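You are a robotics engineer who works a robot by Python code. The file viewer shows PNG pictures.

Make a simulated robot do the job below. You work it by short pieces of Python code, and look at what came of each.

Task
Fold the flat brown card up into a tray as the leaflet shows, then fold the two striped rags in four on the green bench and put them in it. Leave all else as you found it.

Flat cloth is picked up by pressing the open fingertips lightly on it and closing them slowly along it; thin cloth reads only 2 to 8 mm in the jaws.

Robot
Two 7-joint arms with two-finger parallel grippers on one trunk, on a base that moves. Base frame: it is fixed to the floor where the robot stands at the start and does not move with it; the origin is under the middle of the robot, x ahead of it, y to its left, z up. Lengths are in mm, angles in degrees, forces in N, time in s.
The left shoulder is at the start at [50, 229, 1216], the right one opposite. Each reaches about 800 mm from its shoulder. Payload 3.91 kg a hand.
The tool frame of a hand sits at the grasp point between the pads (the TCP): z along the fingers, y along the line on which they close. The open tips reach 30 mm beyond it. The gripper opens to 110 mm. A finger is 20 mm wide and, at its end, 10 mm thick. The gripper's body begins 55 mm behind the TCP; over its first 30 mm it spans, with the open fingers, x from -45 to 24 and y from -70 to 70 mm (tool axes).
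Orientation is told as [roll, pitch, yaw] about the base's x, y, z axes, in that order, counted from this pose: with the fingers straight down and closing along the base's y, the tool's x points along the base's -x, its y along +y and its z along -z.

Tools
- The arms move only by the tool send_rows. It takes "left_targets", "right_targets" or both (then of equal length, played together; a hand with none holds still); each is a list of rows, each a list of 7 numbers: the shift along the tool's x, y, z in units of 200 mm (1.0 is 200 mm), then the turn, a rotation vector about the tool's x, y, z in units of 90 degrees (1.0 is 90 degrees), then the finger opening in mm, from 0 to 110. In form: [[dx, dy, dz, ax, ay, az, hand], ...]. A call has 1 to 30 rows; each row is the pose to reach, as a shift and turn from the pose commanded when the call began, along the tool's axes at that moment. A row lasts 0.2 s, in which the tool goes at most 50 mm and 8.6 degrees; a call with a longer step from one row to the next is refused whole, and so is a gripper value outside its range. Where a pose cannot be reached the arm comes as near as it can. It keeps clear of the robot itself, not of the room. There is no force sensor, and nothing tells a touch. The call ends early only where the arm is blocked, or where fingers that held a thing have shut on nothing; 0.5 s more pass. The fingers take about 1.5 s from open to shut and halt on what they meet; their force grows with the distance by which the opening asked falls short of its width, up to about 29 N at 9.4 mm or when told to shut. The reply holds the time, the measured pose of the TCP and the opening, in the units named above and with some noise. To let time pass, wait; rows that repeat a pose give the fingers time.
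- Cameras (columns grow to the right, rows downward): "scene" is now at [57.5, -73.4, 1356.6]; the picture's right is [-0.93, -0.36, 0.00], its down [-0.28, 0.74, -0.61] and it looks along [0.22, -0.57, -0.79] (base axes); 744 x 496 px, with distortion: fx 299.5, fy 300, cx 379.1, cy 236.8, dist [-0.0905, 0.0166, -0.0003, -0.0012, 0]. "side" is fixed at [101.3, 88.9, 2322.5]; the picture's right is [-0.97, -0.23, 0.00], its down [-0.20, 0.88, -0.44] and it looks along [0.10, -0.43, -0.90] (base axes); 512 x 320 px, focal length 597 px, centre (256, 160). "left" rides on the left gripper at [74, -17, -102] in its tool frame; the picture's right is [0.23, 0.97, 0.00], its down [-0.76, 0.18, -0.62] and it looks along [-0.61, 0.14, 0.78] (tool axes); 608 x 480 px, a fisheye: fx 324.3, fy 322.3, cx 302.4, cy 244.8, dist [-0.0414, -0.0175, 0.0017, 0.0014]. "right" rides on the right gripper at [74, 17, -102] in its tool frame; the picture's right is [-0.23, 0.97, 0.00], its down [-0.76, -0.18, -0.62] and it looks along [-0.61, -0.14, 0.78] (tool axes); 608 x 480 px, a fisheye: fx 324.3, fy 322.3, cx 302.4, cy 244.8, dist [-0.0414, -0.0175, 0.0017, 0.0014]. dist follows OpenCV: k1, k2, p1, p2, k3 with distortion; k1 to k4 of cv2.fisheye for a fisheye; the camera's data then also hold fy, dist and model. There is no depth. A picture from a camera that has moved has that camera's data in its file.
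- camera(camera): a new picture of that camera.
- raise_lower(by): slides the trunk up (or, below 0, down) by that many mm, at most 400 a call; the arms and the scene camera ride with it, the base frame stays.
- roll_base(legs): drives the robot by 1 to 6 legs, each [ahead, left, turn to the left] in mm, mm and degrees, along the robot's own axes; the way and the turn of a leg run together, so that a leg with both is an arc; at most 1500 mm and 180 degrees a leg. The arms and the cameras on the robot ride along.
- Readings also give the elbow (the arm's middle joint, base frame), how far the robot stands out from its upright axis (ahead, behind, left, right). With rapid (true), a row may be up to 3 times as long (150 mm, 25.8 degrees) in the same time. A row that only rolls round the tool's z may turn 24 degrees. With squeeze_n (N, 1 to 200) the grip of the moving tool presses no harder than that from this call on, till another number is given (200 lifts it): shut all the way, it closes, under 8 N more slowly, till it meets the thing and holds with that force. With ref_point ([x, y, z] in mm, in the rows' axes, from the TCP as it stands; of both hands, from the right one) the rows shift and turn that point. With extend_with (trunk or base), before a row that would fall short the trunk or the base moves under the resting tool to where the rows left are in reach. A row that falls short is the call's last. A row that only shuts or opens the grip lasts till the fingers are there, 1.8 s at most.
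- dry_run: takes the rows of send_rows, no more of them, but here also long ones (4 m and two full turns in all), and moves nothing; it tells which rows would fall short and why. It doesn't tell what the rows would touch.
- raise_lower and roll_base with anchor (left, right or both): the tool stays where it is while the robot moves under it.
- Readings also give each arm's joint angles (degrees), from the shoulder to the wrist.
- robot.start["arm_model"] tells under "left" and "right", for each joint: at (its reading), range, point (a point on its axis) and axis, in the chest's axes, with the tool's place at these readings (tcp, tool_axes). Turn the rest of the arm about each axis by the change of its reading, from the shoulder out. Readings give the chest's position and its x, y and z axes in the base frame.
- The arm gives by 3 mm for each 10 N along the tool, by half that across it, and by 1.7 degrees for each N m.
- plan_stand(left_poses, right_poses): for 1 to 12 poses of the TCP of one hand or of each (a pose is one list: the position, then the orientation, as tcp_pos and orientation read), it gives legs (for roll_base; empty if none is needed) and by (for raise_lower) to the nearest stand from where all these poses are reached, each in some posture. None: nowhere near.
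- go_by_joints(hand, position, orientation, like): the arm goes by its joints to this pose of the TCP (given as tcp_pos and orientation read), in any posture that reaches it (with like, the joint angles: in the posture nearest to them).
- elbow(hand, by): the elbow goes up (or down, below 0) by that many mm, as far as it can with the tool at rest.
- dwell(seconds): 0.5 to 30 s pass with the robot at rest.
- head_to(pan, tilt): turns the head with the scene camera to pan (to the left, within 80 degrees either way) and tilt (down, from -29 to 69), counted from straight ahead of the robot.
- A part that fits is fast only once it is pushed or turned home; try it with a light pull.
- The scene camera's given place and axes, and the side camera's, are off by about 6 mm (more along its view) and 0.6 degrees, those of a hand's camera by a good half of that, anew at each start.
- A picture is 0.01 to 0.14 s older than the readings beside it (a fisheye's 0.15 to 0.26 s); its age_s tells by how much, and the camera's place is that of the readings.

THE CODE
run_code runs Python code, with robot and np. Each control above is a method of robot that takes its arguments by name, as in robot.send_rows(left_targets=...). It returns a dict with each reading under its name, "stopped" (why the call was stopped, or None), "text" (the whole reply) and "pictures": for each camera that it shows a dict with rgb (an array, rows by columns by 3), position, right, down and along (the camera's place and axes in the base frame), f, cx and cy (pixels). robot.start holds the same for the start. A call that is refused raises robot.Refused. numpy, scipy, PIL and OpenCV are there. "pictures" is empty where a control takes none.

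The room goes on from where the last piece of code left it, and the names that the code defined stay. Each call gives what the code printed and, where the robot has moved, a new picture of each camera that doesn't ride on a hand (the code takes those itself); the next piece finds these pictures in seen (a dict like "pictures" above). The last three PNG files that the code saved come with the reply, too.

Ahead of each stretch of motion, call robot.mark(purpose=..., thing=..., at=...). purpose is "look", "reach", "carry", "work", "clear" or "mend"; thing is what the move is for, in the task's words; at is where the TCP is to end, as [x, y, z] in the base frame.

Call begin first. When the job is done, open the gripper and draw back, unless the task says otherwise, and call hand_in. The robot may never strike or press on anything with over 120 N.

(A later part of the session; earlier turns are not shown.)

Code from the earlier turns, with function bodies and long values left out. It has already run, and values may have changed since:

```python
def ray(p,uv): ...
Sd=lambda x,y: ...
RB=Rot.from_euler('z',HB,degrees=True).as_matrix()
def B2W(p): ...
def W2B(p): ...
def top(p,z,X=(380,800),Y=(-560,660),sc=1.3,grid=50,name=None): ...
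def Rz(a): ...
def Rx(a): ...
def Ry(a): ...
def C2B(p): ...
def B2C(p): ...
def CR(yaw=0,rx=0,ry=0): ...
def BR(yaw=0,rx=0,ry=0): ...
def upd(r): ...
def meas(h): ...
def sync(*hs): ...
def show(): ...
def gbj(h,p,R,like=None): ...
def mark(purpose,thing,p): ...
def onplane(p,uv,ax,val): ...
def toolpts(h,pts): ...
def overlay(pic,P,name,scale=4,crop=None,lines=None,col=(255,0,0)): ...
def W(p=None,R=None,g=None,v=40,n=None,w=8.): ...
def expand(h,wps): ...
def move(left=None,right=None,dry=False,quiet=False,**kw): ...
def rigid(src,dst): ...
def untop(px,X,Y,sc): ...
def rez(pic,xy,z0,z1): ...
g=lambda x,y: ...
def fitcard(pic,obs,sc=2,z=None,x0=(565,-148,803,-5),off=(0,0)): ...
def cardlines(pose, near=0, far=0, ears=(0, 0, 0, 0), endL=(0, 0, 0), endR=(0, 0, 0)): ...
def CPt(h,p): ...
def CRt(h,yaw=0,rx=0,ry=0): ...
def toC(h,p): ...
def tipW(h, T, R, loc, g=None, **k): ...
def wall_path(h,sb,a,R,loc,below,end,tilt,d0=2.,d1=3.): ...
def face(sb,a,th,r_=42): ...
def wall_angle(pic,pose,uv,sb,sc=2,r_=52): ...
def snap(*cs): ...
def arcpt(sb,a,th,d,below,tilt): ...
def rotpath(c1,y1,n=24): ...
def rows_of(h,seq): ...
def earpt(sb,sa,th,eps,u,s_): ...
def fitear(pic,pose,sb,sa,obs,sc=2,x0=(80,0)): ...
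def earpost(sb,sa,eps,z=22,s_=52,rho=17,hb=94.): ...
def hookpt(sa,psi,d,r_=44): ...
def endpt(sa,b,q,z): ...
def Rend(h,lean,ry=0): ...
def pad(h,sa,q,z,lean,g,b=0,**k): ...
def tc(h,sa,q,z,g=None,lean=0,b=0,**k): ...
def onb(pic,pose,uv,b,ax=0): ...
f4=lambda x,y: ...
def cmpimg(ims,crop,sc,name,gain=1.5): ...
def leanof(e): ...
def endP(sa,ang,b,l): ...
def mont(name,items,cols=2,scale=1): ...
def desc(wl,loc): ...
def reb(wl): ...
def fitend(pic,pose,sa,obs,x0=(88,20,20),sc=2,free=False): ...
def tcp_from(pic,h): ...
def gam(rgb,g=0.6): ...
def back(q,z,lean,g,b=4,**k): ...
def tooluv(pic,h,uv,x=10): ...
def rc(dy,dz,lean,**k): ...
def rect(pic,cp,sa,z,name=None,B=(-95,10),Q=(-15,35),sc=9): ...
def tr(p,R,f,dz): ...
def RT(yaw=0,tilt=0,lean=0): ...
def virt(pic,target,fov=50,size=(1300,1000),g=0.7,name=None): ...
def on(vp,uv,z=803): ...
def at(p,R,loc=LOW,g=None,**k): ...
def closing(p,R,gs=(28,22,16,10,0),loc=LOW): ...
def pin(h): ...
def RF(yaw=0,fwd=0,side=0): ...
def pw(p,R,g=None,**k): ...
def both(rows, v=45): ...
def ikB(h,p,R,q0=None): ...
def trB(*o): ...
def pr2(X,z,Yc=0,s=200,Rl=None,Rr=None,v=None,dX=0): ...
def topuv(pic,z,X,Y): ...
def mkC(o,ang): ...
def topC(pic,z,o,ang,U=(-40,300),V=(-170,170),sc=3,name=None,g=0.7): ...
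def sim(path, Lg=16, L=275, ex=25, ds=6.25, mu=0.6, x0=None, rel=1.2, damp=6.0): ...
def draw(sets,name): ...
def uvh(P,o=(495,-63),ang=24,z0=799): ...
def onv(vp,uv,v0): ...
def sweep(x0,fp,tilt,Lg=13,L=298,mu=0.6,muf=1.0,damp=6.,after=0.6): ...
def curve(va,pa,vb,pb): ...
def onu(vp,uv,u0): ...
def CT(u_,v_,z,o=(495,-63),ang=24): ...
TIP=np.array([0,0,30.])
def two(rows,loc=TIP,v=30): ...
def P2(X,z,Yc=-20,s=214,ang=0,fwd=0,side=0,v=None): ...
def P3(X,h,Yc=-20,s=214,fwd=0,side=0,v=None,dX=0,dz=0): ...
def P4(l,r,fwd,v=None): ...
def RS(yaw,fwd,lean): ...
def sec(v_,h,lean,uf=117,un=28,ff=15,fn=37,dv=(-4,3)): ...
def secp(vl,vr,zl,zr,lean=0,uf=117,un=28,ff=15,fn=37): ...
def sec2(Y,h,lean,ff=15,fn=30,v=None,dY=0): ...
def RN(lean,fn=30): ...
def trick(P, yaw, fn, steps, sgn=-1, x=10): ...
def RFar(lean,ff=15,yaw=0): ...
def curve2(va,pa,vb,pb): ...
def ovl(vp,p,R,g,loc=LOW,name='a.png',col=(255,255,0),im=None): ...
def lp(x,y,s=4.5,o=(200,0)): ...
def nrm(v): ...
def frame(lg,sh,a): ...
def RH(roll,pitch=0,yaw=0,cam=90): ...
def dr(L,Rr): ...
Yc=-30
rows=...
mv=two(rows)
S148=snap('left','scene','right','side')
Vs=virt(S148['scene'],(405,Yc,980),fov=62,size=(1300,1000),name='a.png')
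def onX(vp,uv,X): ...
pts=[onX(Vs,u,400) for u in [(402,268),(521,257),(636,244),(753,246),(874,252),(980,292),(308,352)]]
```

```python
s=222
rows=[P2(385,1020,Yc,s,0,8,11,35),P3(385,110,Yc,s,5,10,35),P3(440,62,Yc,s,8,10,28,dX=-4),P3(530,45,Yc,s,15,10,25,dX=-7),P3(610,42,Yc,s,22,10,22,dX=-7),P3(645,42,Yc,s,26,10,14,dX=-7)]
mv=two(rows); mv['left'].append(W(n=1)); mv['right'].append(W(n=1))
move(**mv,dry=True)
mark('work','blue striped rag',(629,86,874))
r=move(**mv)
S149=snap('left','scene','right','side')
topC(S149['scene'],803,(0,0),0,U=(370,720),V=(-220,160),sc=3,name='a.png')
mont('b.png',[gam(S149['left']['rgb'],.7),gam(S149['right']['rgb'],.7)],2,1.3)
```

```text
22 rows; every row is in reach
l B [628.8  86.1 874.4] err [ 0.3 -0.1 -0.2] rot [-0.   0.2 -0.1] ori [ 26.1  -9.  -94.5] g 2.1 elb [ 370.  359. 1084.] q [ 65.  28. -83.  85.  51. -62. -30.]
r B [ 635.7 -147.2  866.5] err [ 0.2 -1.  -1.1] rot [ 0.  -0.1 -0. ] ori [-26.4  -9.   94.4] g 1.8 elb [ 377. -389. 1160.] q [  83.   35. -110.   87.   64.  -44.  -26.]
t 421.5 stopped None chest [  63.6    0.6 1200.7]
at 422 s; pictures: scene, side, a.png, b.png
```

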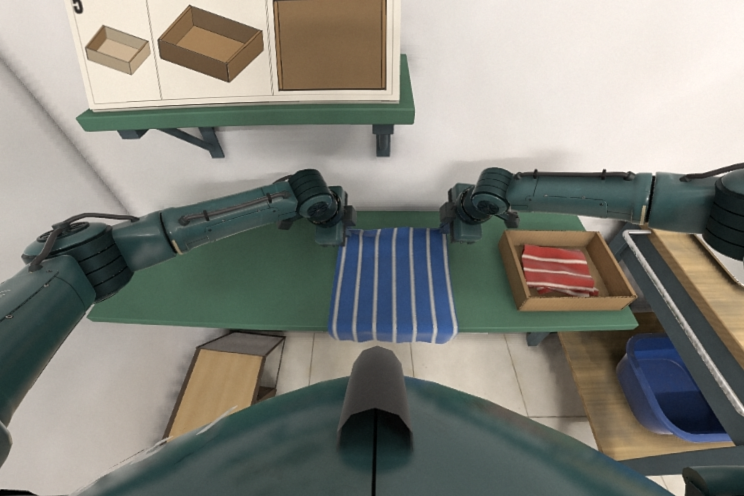

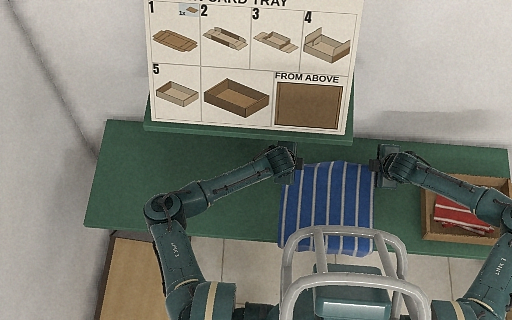

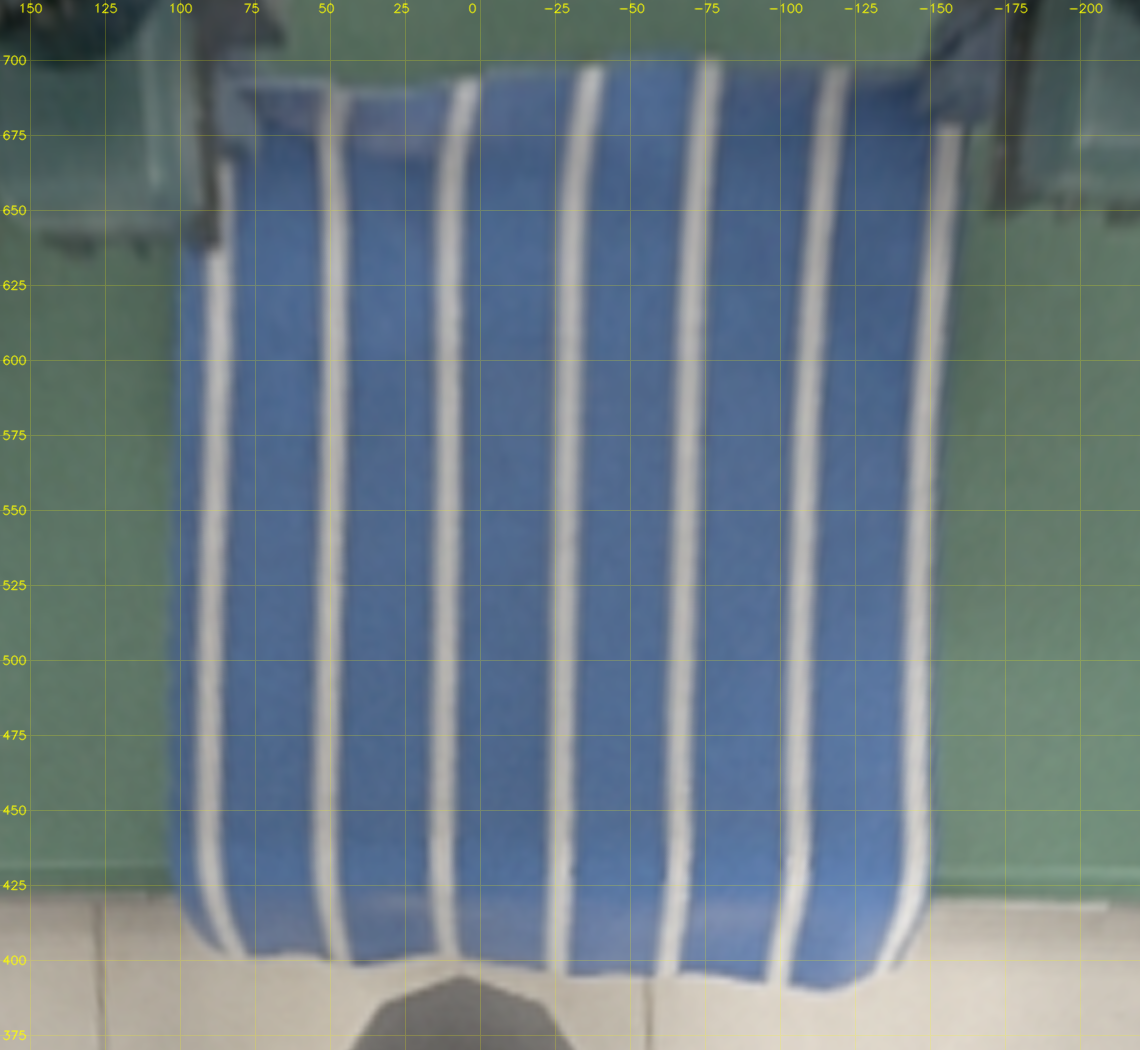

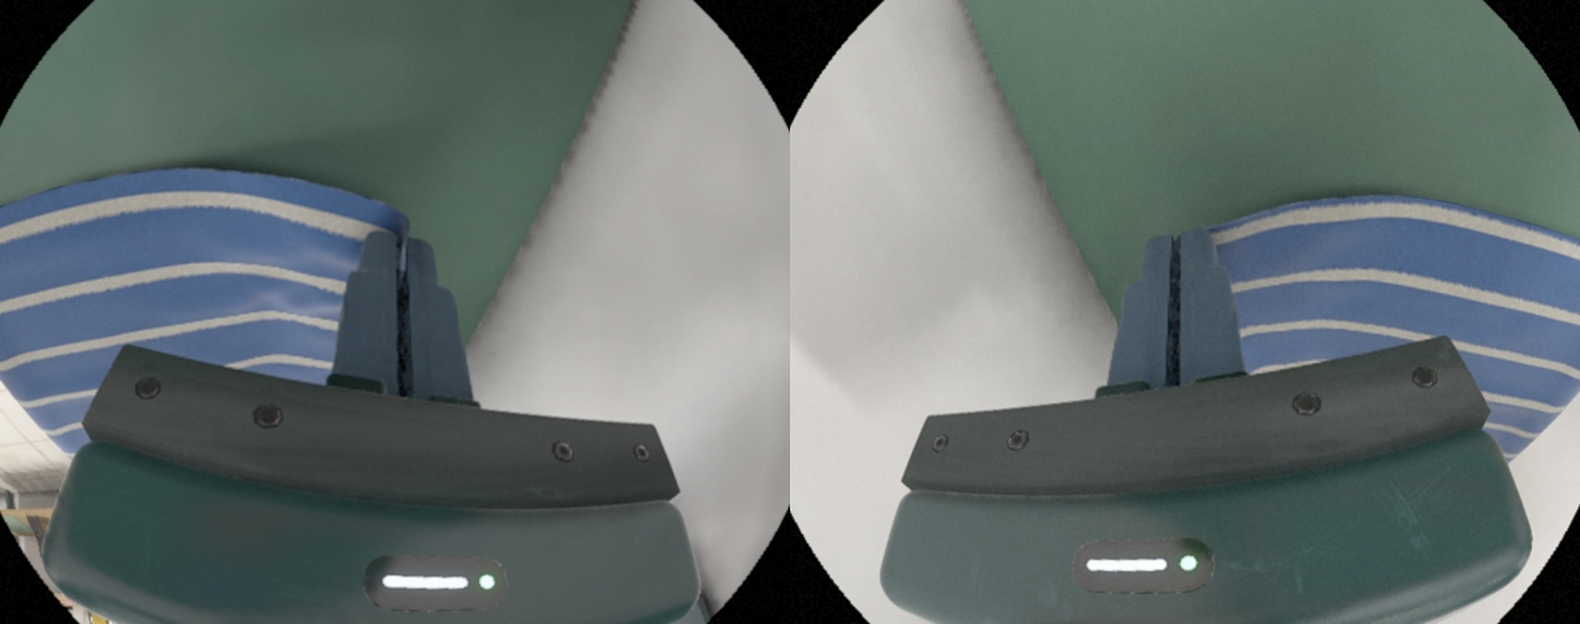

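```python
Yc=-28; s=226
rows=[P3(666,40,Yc,s,28,10,12,dX=-7),P3(628,76,Yc,s,30,10,20,dX=-4,dz=-4),P3(582,104,Yc,s,33,10,20,dz=-6),P3(545,113,Yc,s,35,10,20,dz=-6),P3(505,97,Yc,s,38,10,20,dX=3,dz=-5),P3(470,67,Yc,s,42,10,18,dX=6,dz=-3),P3(447,38,Yc,s,45,10,14,dX=7)]
mv=two(rows); mv['left'].append(W(n=1)); mv['right'].append(W(n=1))
move(**mv,dry=True)
mark('work','blue striped rag',(429,90,865))
r=move(**mv)
S150=snap('left','scene','right','side')
topC(S150['scene'],803,(0,0),0,U=(370,620),V=(-220,160),sc=3.4,name='a.png')
mont('b.png',[gam(S150['left']['rgb'],.7),gam(S150['right']['rgb'],.7)],2,1.5)
```

```text
20 rows; every row is in reach
l B [429.8  89.5 864.6] err [ 0.2 -0.7 -0.3] rot [0.1 0.3 0.1] ori [ 45.1  -7.  -97. ] g 2.1 elb [ 292.  421. 1034.] q [ 48.  41. -96. 130.  -2. -78.   4.]
r B [ 423.  -146.9  857. ] err [ 0.4 -0.7 -0.9] rot [-0.1  0.  -0. ] ori [-45.4  -7.   97.1] g 1.8 elb [ 302. -457. 1106.] q [  65.   51. -118.  133.   -5.  -70.   19.]
t 427.1 stopped None chest [  63.8    0.5 1201.8]
at 427 s; pictures: scene, side, a.png, b.png
```

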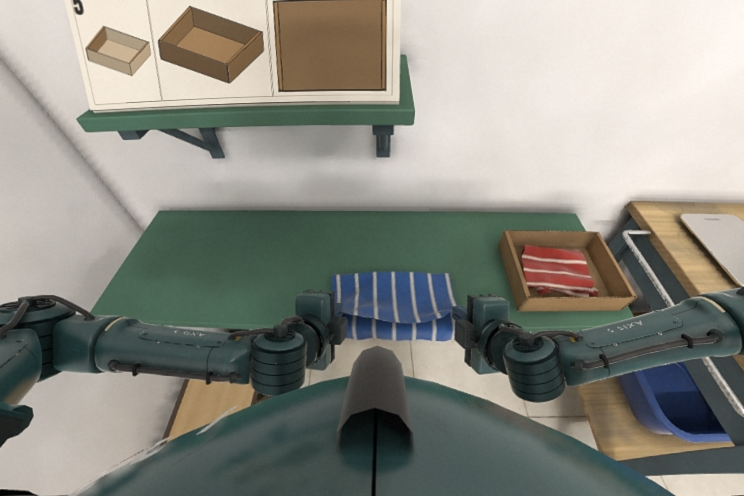

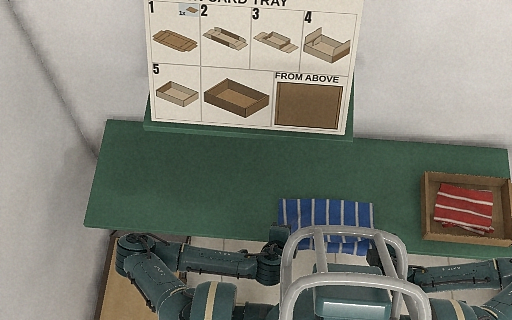

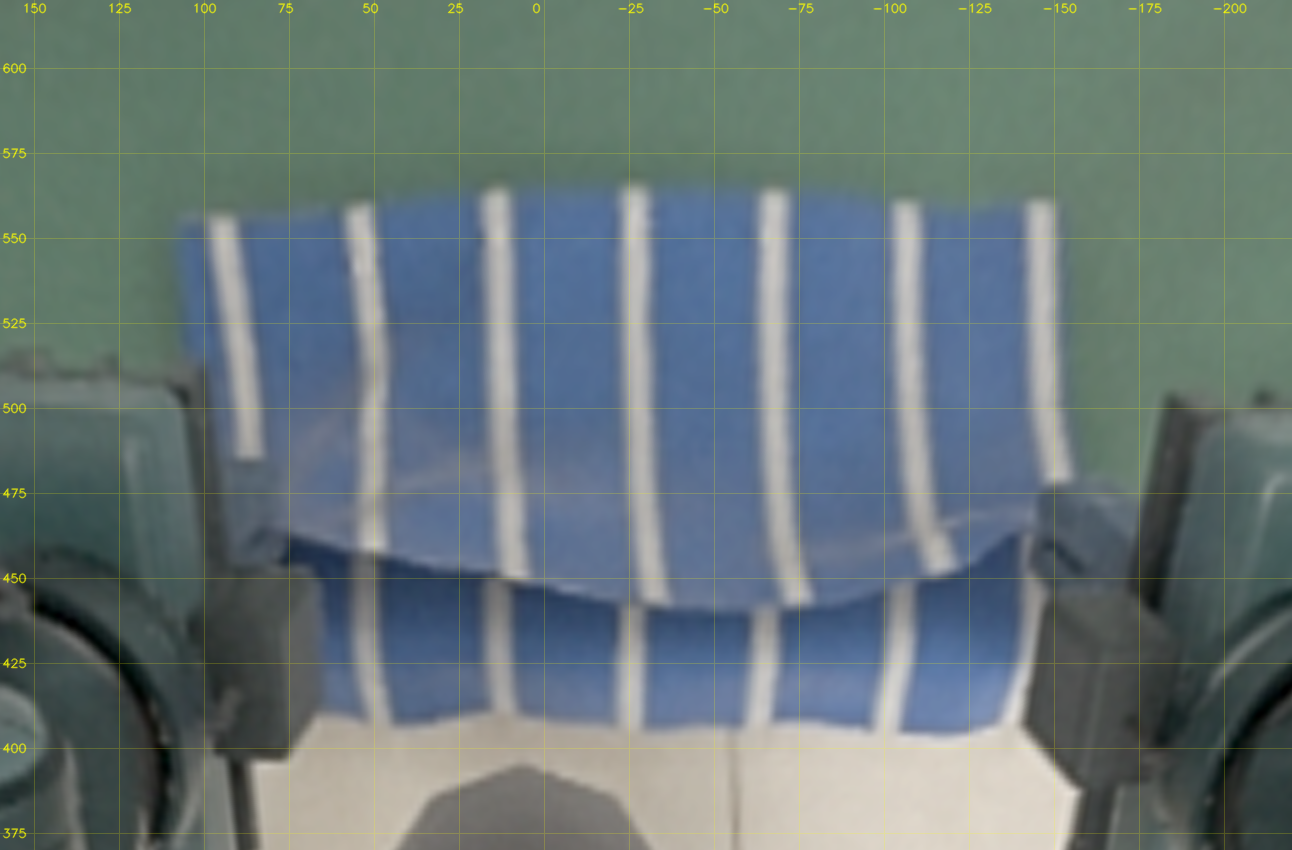

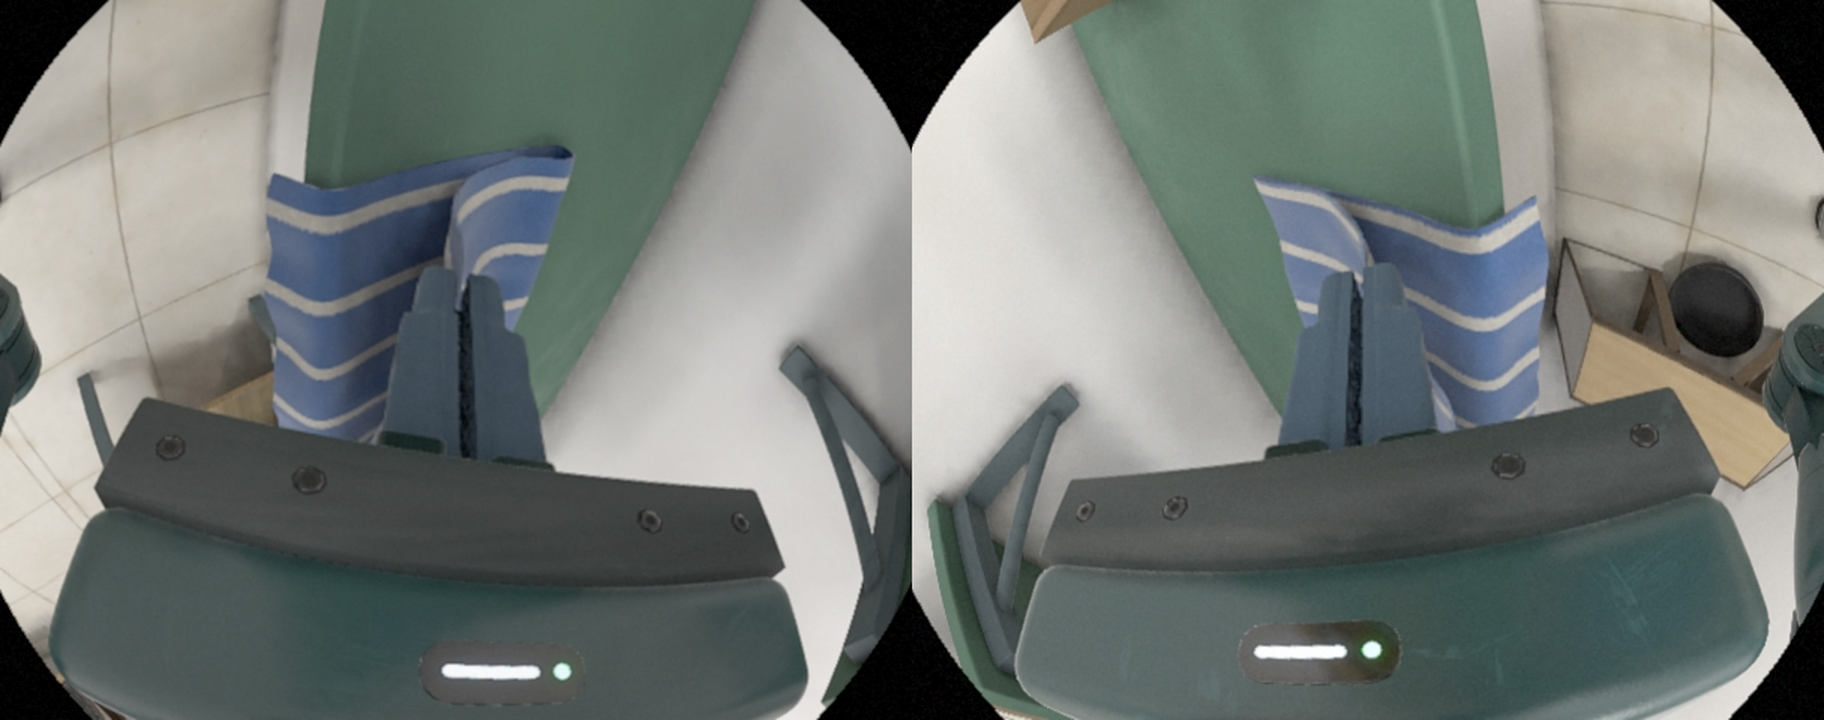

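```python
def onY(vp,uv,Y):
    o=W2B(vp['position']); d=RB.T@ray(vp,uv); return (o+d*(Y-o[1])/d[1]).round(1)
Vl=virt(S150['left'],(470,101,806),fov=60,size=(1300,900),name='a.png')
Vr=virt(S150['right'],(470,-149,799),fov=60,size=(1300,900),name='b.png')
print(W2B(Vl['position']),W2B(Vr['position']))
for Y in (97,101,105): print(onY(S150['left'],(272/1.5,173/1.5),Y),onY(S150['left'],(320/1.5,188/1.5),Y),onY(S150['left'],(573/1.5,155/1.5),Y))
for Y in (-145,-149,-153): print(onY(S150['right'],(623/1.5,197/1.5),Y),onY(S150['right'],(570/1.5,224/1.5),Y),onY(S150['right'],(343/1.5,178/1.5),Y))
```

```text
[355.8 178.9 915.4] [ 349.4 -236.8  905.7]
[424.2  97.  769.1] [434.   97.  788.1] [576.3  97.  796.9]
[420.9 101.  776.3] [430.2 101.  794.3] [565.5 101.  802.7]
[417.6 105.  783.4] [426.4 105.  800.6] [554.7 105.  808.5]
[ 421.7 -145.   764.3] [ 429.3 -145.   790.2] [ 556.1 -145.   796.4]
[ 418.5 -149.   770.5] [ 425.8 -149.   795.2] [ 547.1 -149.   801.1]
[ 415.4 -153.   776.7] [ 422.3 -153.   800.2] [ 538.1 -153.   805.9]
at 427 s; pictures: a.png, b.png
```

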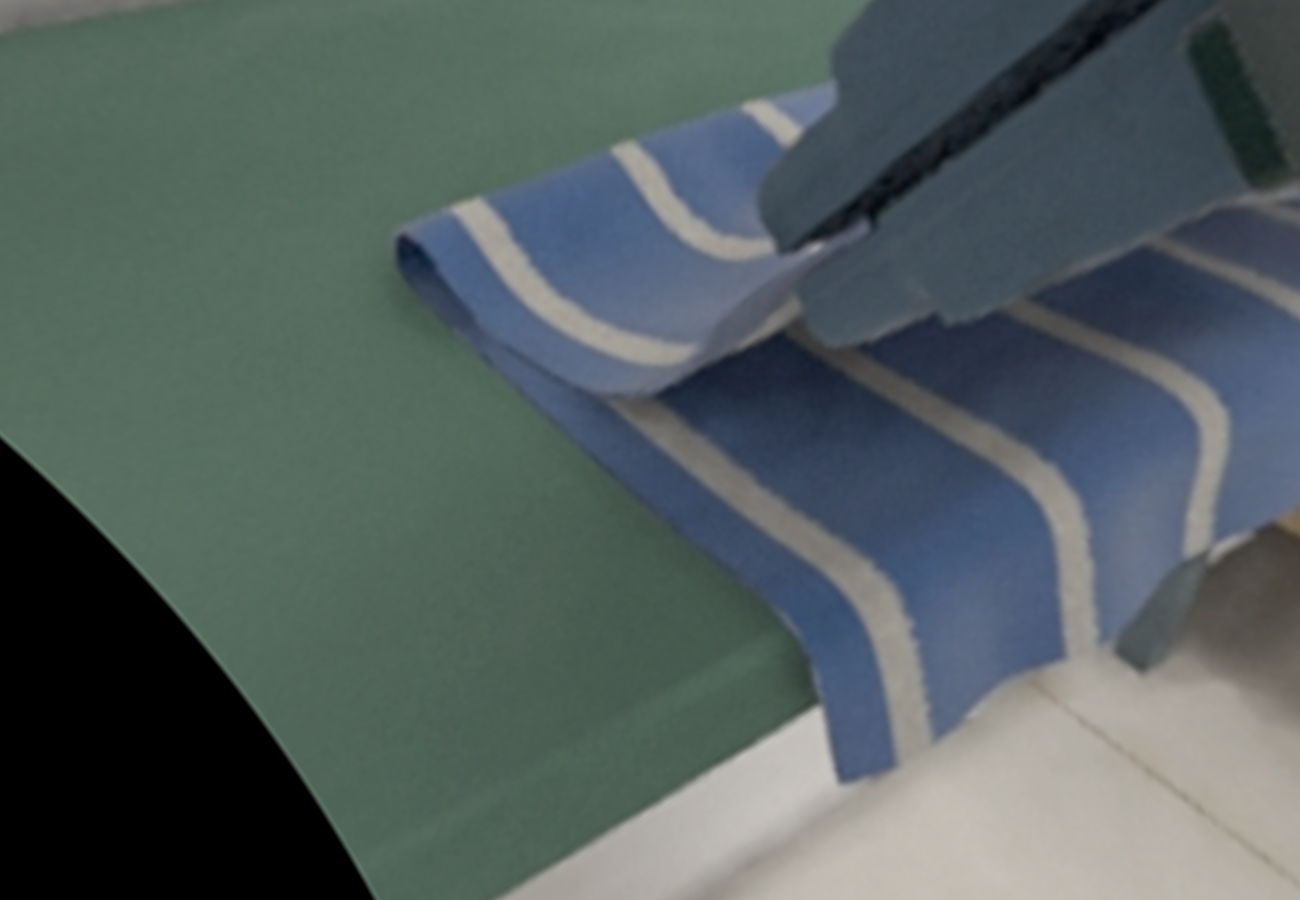

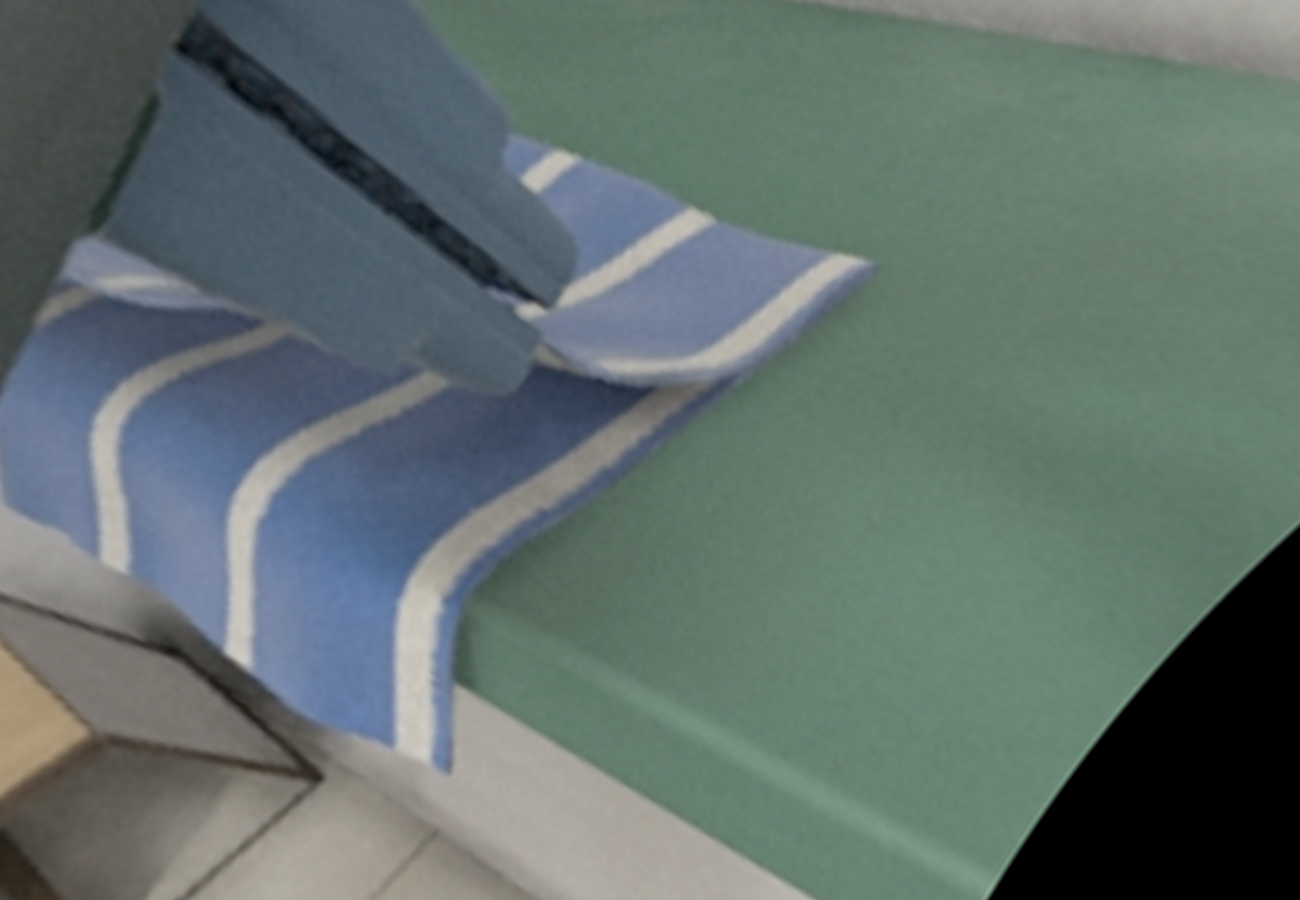

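```python
def PL(l,r,fwd,side=8,v=None):
    o=(np.array([l[0],l[1],806.+l[2]]),RF(-90,fwd,-side),np.array([r[0],r[1],799.+r[2]]),RF(90,fwd,side)); return o+((v,) if v else ())
rows=[PL((434,89,20),(427,-142,20),48,8,12),PL((422,90,7),(415,-143,7),50,8,8)]
mv=two(rows); mv['left'].append(W(n=1)); mv['right'].append(W(n=1))
mark('work','blue striped rag',(399,94,832))
r=move(**mv)
S151=snap('left','scene','right')
Vl=virt(S151['left'],(460,101,806),fov=65,size=(1000,700))
Vr=virt(S151['right'],(460,-149,799),fov=65,size=(1000,700))
mont('b.png',[Vl['rgb'],Vr['rgb']],2,0.9)
topC(S151['scene'],803,(0,0),0,U=(370,620),V=(-220,160),sc=3.4,name='a.png');
```

```text
l B [399.1  93.4 831.9] err [-0.1 -0.7 -0.2] rot [-0.   0.2 -0.1] ori [ 50.1  -5.2 -96.2] g 2.1 elb [ 273.  415. 1010.] q [  41.   40. -102.  127.  -18.  -81.   10.]
r B [ 392.4 -147.5  824.6] err [ 0.1 -0.3 -0.5] rot [ 0.1 -0.  -0. ] ori [-50.3  -5.2  96.1] g 1.8 elb [ 292. -445. 1068.] q [  56.   48. -121.  130.  -21.  -78.   24.]
t 428.8 stopped None chest [  63.7    0.6 1201.5]
at 429 s; pictures: scene, side, b.png, a.png
```

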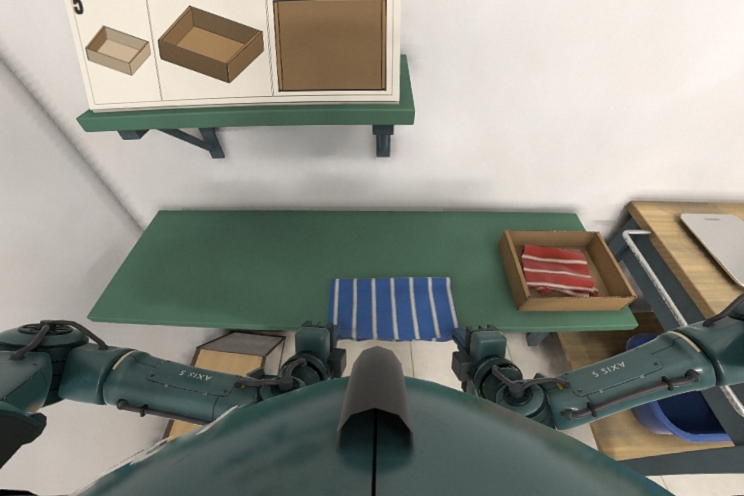

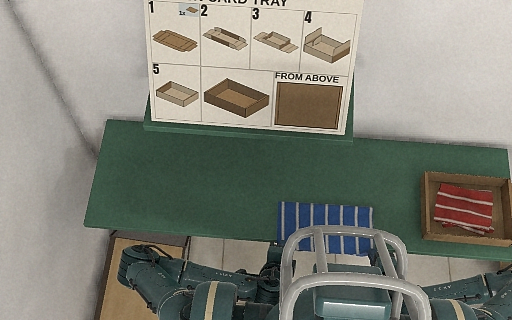

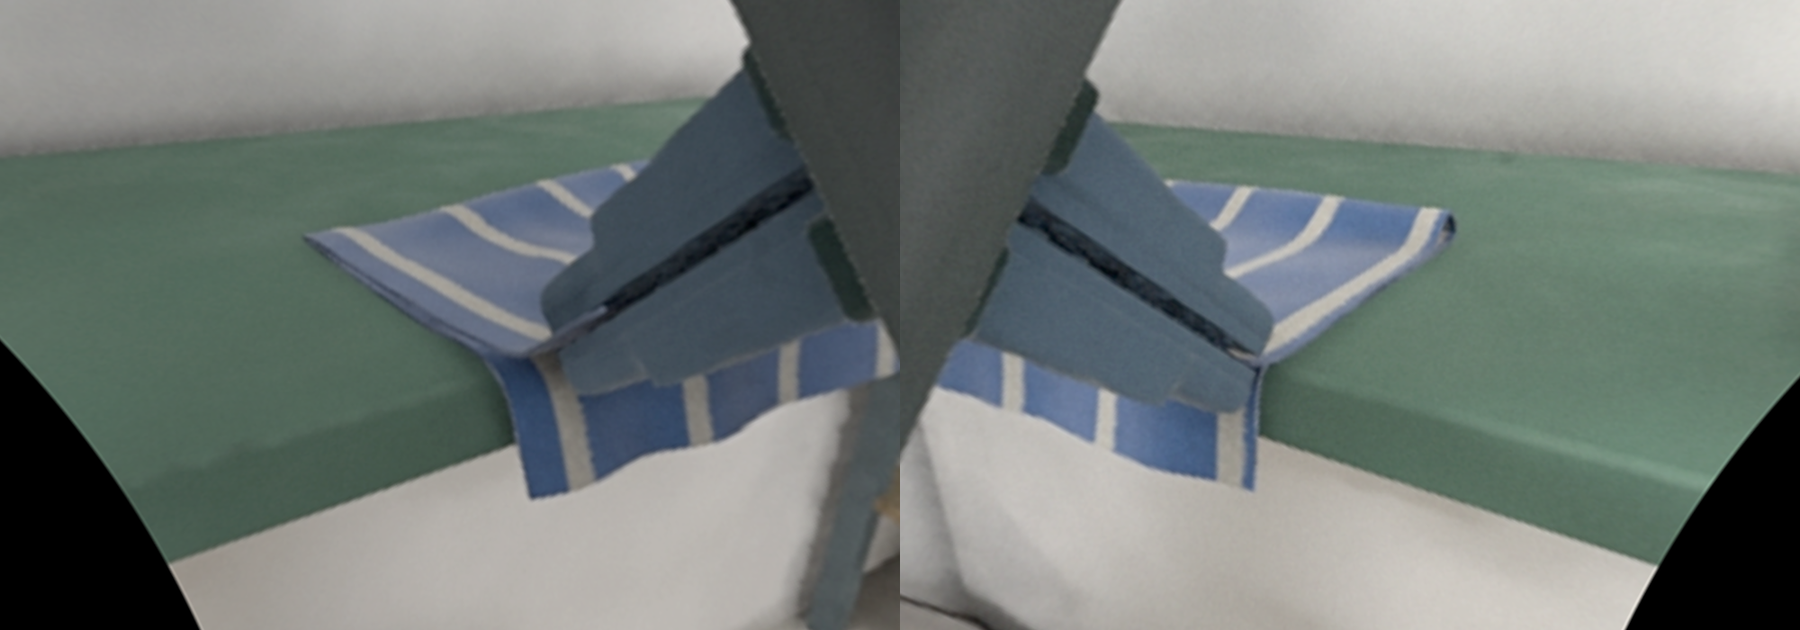

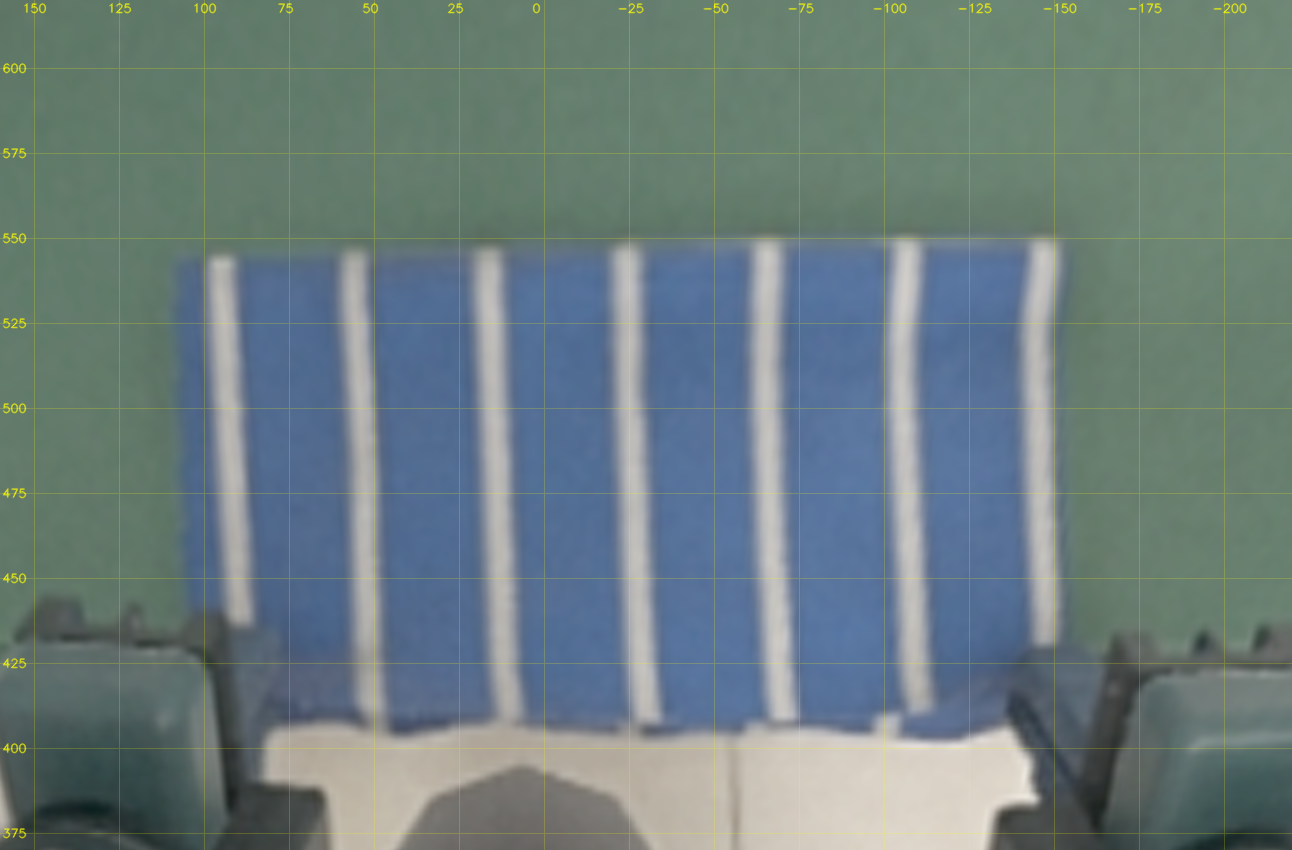

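```python
for nm,u in [('bot',(530,497)),('edge',(490,358)),('topbend',(520,356)),('topcorner',(606,310)),('crease',(303,237))]: print('L',nm,onY(Vl,np.array(u)/.9,103))
for nm,u in [('bot',(353,490)),('edge',(366,362)),('topcorner',(328,352)),('crease',(556,228))]: print('R',nm,onY(Vr,np.array(u)/.9,-150))
print([on(Vr,np.array(u)/.9,796) for u in [(380,365),(600,415),(880,480)]], [onX(Vr,np.array(u)/.9,429) for u in [(365,438),(750,565)]])
print([on(Vl,np.array(u)/.9,806) for u in [(470,370),(300,425),(150,475)]], [onX(Vl,np.array(u)/.9,429) for u in [(510,445),(175,562)]])
```

```text
L bot [420.2 103.  777.9]
L edge [437.9 103.  804.4]
L topbend [426.4 103.  810.1]
L topcorner [401.9 103.  829.8]
L crease [571.4 103.  795.8]
R bot [ 414.9 -150.   773. ]
R edge [ 421.9 -150.   801.7]
R topcorner [ 409.8 -150.   809. ]
R crease [ 529.6 -150.   806.2]
[array([ 431.6, -146.6,  796. ]), array([ 435. , -198.3,  796. ]), array([ 437.8, -247.5,  796. ])] [array([ 429. , -143.2,  776.7]), array([ 429. , -230.6,  776.8])]
[array([432.7, 111.4, 806. ]), array([429.6, 149.8, 806. ]), array([427.1, 176.4, 806. ])] [array([429. , 102.8, 786.3]), array([429. , 175.2, 785.2])]
at 429 s; pictures: none, as the robot has not moved
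```

```python
Rl0=RF(-90,50,-8); Rr0=RF(90,50,8)
Rfar=RS(180,15,-3)
wl=[at((422,90,813),Rl0,TIP,g=42,n=1),at((404,92,816),Rl0,TIP,g=42,v=10),at((405,92,865),RF(-95,42,-8),TIP,g=42,v=25),at((470,-20,900),RF(-135,28,-10),TIP,g=32),at((533,-137,856),Rfar,TIP,g=28),W(n=1)]
wr=[at((412,-143,806),Rr0,TIP,g=42,n=1),at((394,-145,808),Rr0,TIP,g=42,v=10),at((396,-150,795),RH(0,20),TIP,g=50,v=10),W(n=1)]
move(left=wl,right=wr,dry=True)
dr([((533,-137,856),Rfar),((535,-137,807),Rfar),((535,-137,807),RS(180,15,4))],[((396,-150,795),RH(0,20)),((410,-142,785),RH(0,0)),((426,-142,785),RH(0,0))])
```

```text
19 rows; right hand would fall short: row 6, 7, 8, 9, 10, 11, 12, 13, 14, 15, 16, 17, 18, 19 (row 6: the arm would meet the robot's body; short by 10.0 mm and 9.0 degrees; no clear posture reaches the last pose from here; it does with the base 71.0 mm ahead and 71.0 to the left; it does with the tool turned by [10.0, 5.0, -10.0] degrees about the base axes; with extend_with the robot looks for a place from which the rows are in reach)
right hand would fall short: row 1, 2, 3 (row 1: the arm would meet the robot's body; short by 9.0 mm and 6.0 degrees; the last pose is in reach with the trunk moved by -50.0 mm; with extend_with the robot looks for a place from which the rows are in reach)
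at 429 s; pictures: scene, side
```

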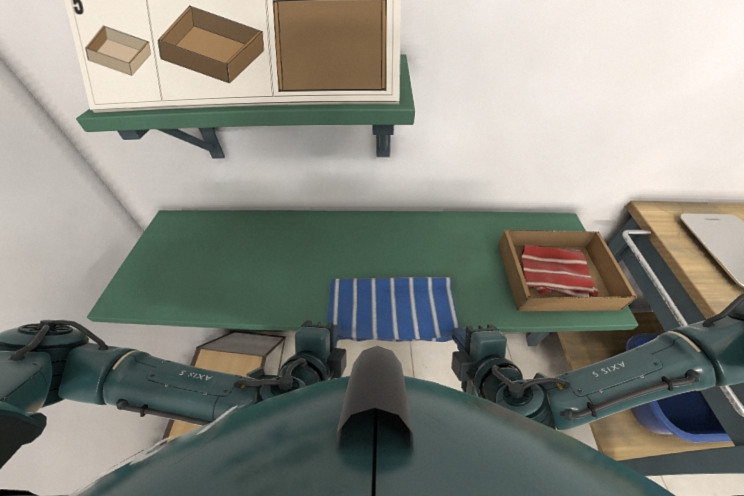

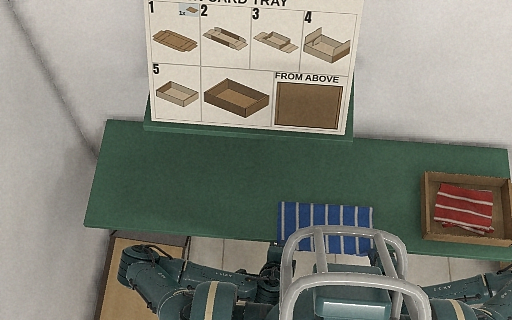

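```python
def ok(Rr,L=None):
    L=L or [((440,92,880),RF(-95,35,-8)),((520,200,900),RF(-120,20,-10))]
    n=max(len(L),len(Rr)); L=L+[L[-1]]*(n-len(L)); Rr=Rr+[Rr[-1]]*(n-len(Rr))
    f=lambda h,q:rows_of(h,[(at(p,R,TIP)['p'],R,0) for p,R in q])
    t=robot.dry_run(left_targets=f('left',L),right_targets=f('right',Rr))['text']
    return 'ok' if 'every row' in t else t[:150]
for X in (410,426):
  for pitch in (0,10,20,30):
    for yaw in (0,15,30,45):
        print(X,pitch,yaw,ok([((400,-150,800),RH(0,40,yaw)),((X,-145,785),RH(0,pitch,yaw))])[:3],end=' | ')
    print()
```

```text
410 0 0 rig | 410 0 15 ok | 410 0 30 ok | 410 0 45 ok | 
410 10 0 rig | 410 10 15 ok | 410 10 30 ok | 410 10 45 ok | 
410 20 0 ok | 410 20 15 ok | 410 20 30 ok | 410 20 45 ok | 
410 30 0 ok | 410 30 15 ok | 410 30 30 ok | 410 30 45 ok | 
426 0 0 ok | 426 0 15 ok | 426 0 30 ok | 426 0 45 ok | 
426 10 0 ok | 426 10 15 ok | 426 10 30 ok | 426 10 45 ok | 
426 20 0 ok | 426 20 15 ok | 426 20 30 ok | 426 20 45 ok | 
426 30 0 ok | 426 30 15 ok | 426 30 30 ok | 426 30 45 ok |
at 429 s; pictures: scene, side
```

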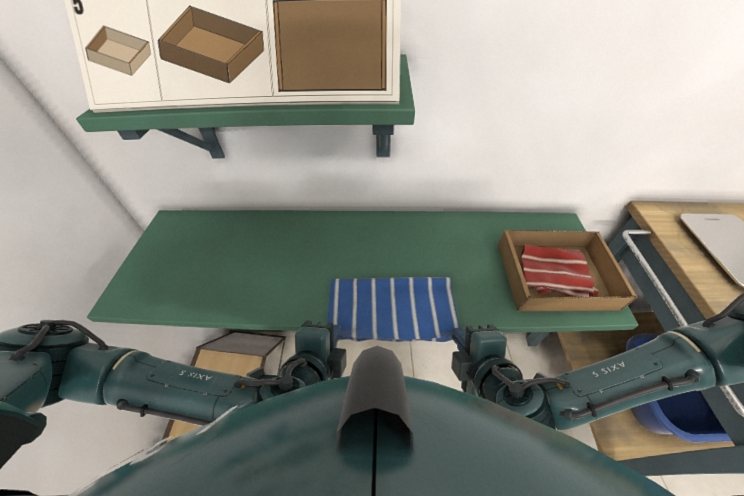

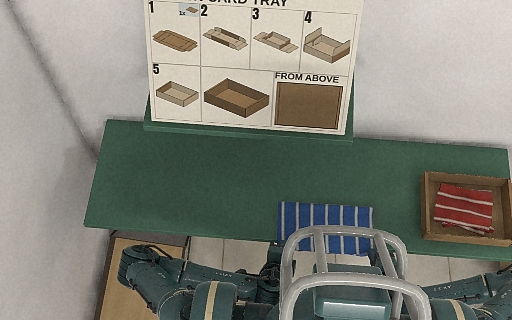

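```python
def arcR(X,pm,pe,y0=12,roe=170,ye=0):
    return [((400,-150,800),RH(0,40,y0)),((X,-141,800),RH(0,0,y0)),((X,-120,845),RH(30,pm/2,y0)),((X,-75,880),RH(65,pm,y0/2)),((X,-25,888),RH(100,pm,0)),((X,30,868),RH(135,(pm+pe)/2,ye)),((X,70,838),RH(160,pe,ye)),((X,93,812),RH(roe,pe,ye))]
arcL=[((470,-20,900),RF(-135,28,-10)),((535,-137,807),RS(180,15,0)),((535,-118,850),RS(180,15,-8)),((535,-75,887),RS(180,15,-15)),((535,-25,895),RS(180,15,-22)),((535,25,875),RS(180,15,-30)),((535,60,845),RS(180,15,-35)),((535,77,818),RS(180,15,-38))]
for X in (422,432):
  for pm,pe in ((0,0),(10,15),(15,25),(20,35),(25,45)):
    print(X,pm,pe,ok(arcR(X,pm,pe),arcL))
```

```text
422 0 0 ok
422 10 15 ok
422 15 25 ok
422 20 35 ok
422 25 45 ok
432 0 0 ok
432 10 15 ok
432 15 25 ok
432 20 35 ok
432 25 45 ok
at 429 s; pictures: scene, side
```

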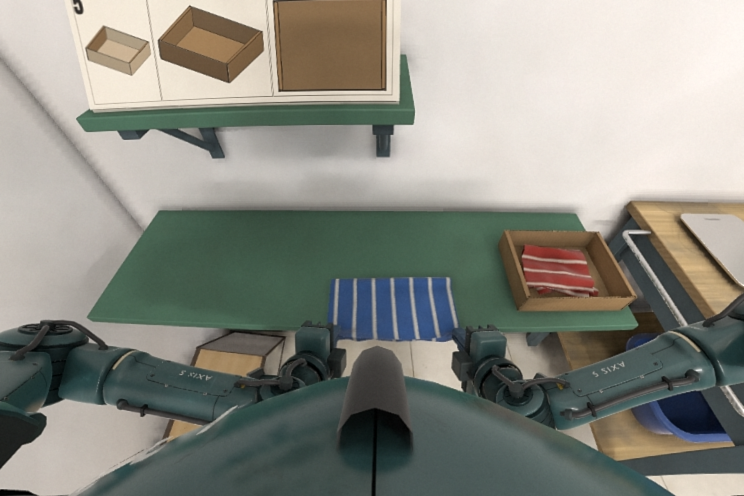

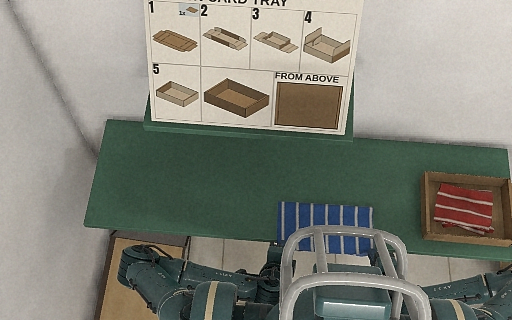

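```python
wl=[at((422,90,813),Rl0,TIP,g=42,n=1),at((404,92,816),Rl0,TIP,g=42,v=10),at((405,92,865),RF(-95,42,-8),TIP,g=42,v=25),at((470,-20,900),RF(-135,28,-10),TIP,g=32),at((530,-134,856),Rfar,TIP,g=28),W(n=1)]
wr=[at((412,-143,806),Rr0,TIP,g=42,n=1),at((394,-145,808),Rr0,TIP,g=42,v=10),at((399,-152,795),RH(0,15,20),TIP,g=56,v=10),W(n=1)]
move(left=wl,right=wr,dry=True)
mark('clear','blue striped rag',(382,96,835))
r=move(left=wl[:2],right=wr[:2],quiet=True)
mark('reach','blue striped rag',(522,-132,885))
r=move(left=wl[2:],right=wr[2:])
S152=snap('left','scene','right')
topC(S152['scene'],803,(0,0),0,U=(370,620),V=(-220,160),sc=3.4,name='a.png')
Vl=virt(S152['left'],(525,-135,808),fov=50,size=(1100,900),name='b.png')
Vr=virt(S152['right'],(425,-145,790),fov=55,size=(1100,900),name='c.png')
```

```text
19 rows; every row is in reach
l B [ 522.6 -133.4  884.7] err [ 0.4 -0.9 -0.2] rot [ 0.1  0.2 -0.2] ori [   3.    14.8 -179.4] g 28.1 elb [ 405.  165. 1117.] q [ 74.  -9. -96.  70.  62. -76. -97.]
r B [ 371.9 -162.6  802.5] err [ 0.1 -0.7 -0.3] rot [ 0.   0.2 -0.1] ori [-74.8  -0.1 109.9] g 55.6 elb [ 247. -457. 1038.] q [  42.   51. -124.  116.  -66.  -76.   32.]
t 433.4 stopped None chest [  63.9    0.5 1200.8]
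at 433 s; pictures: scene, side, a.png, b.png, c.png
```

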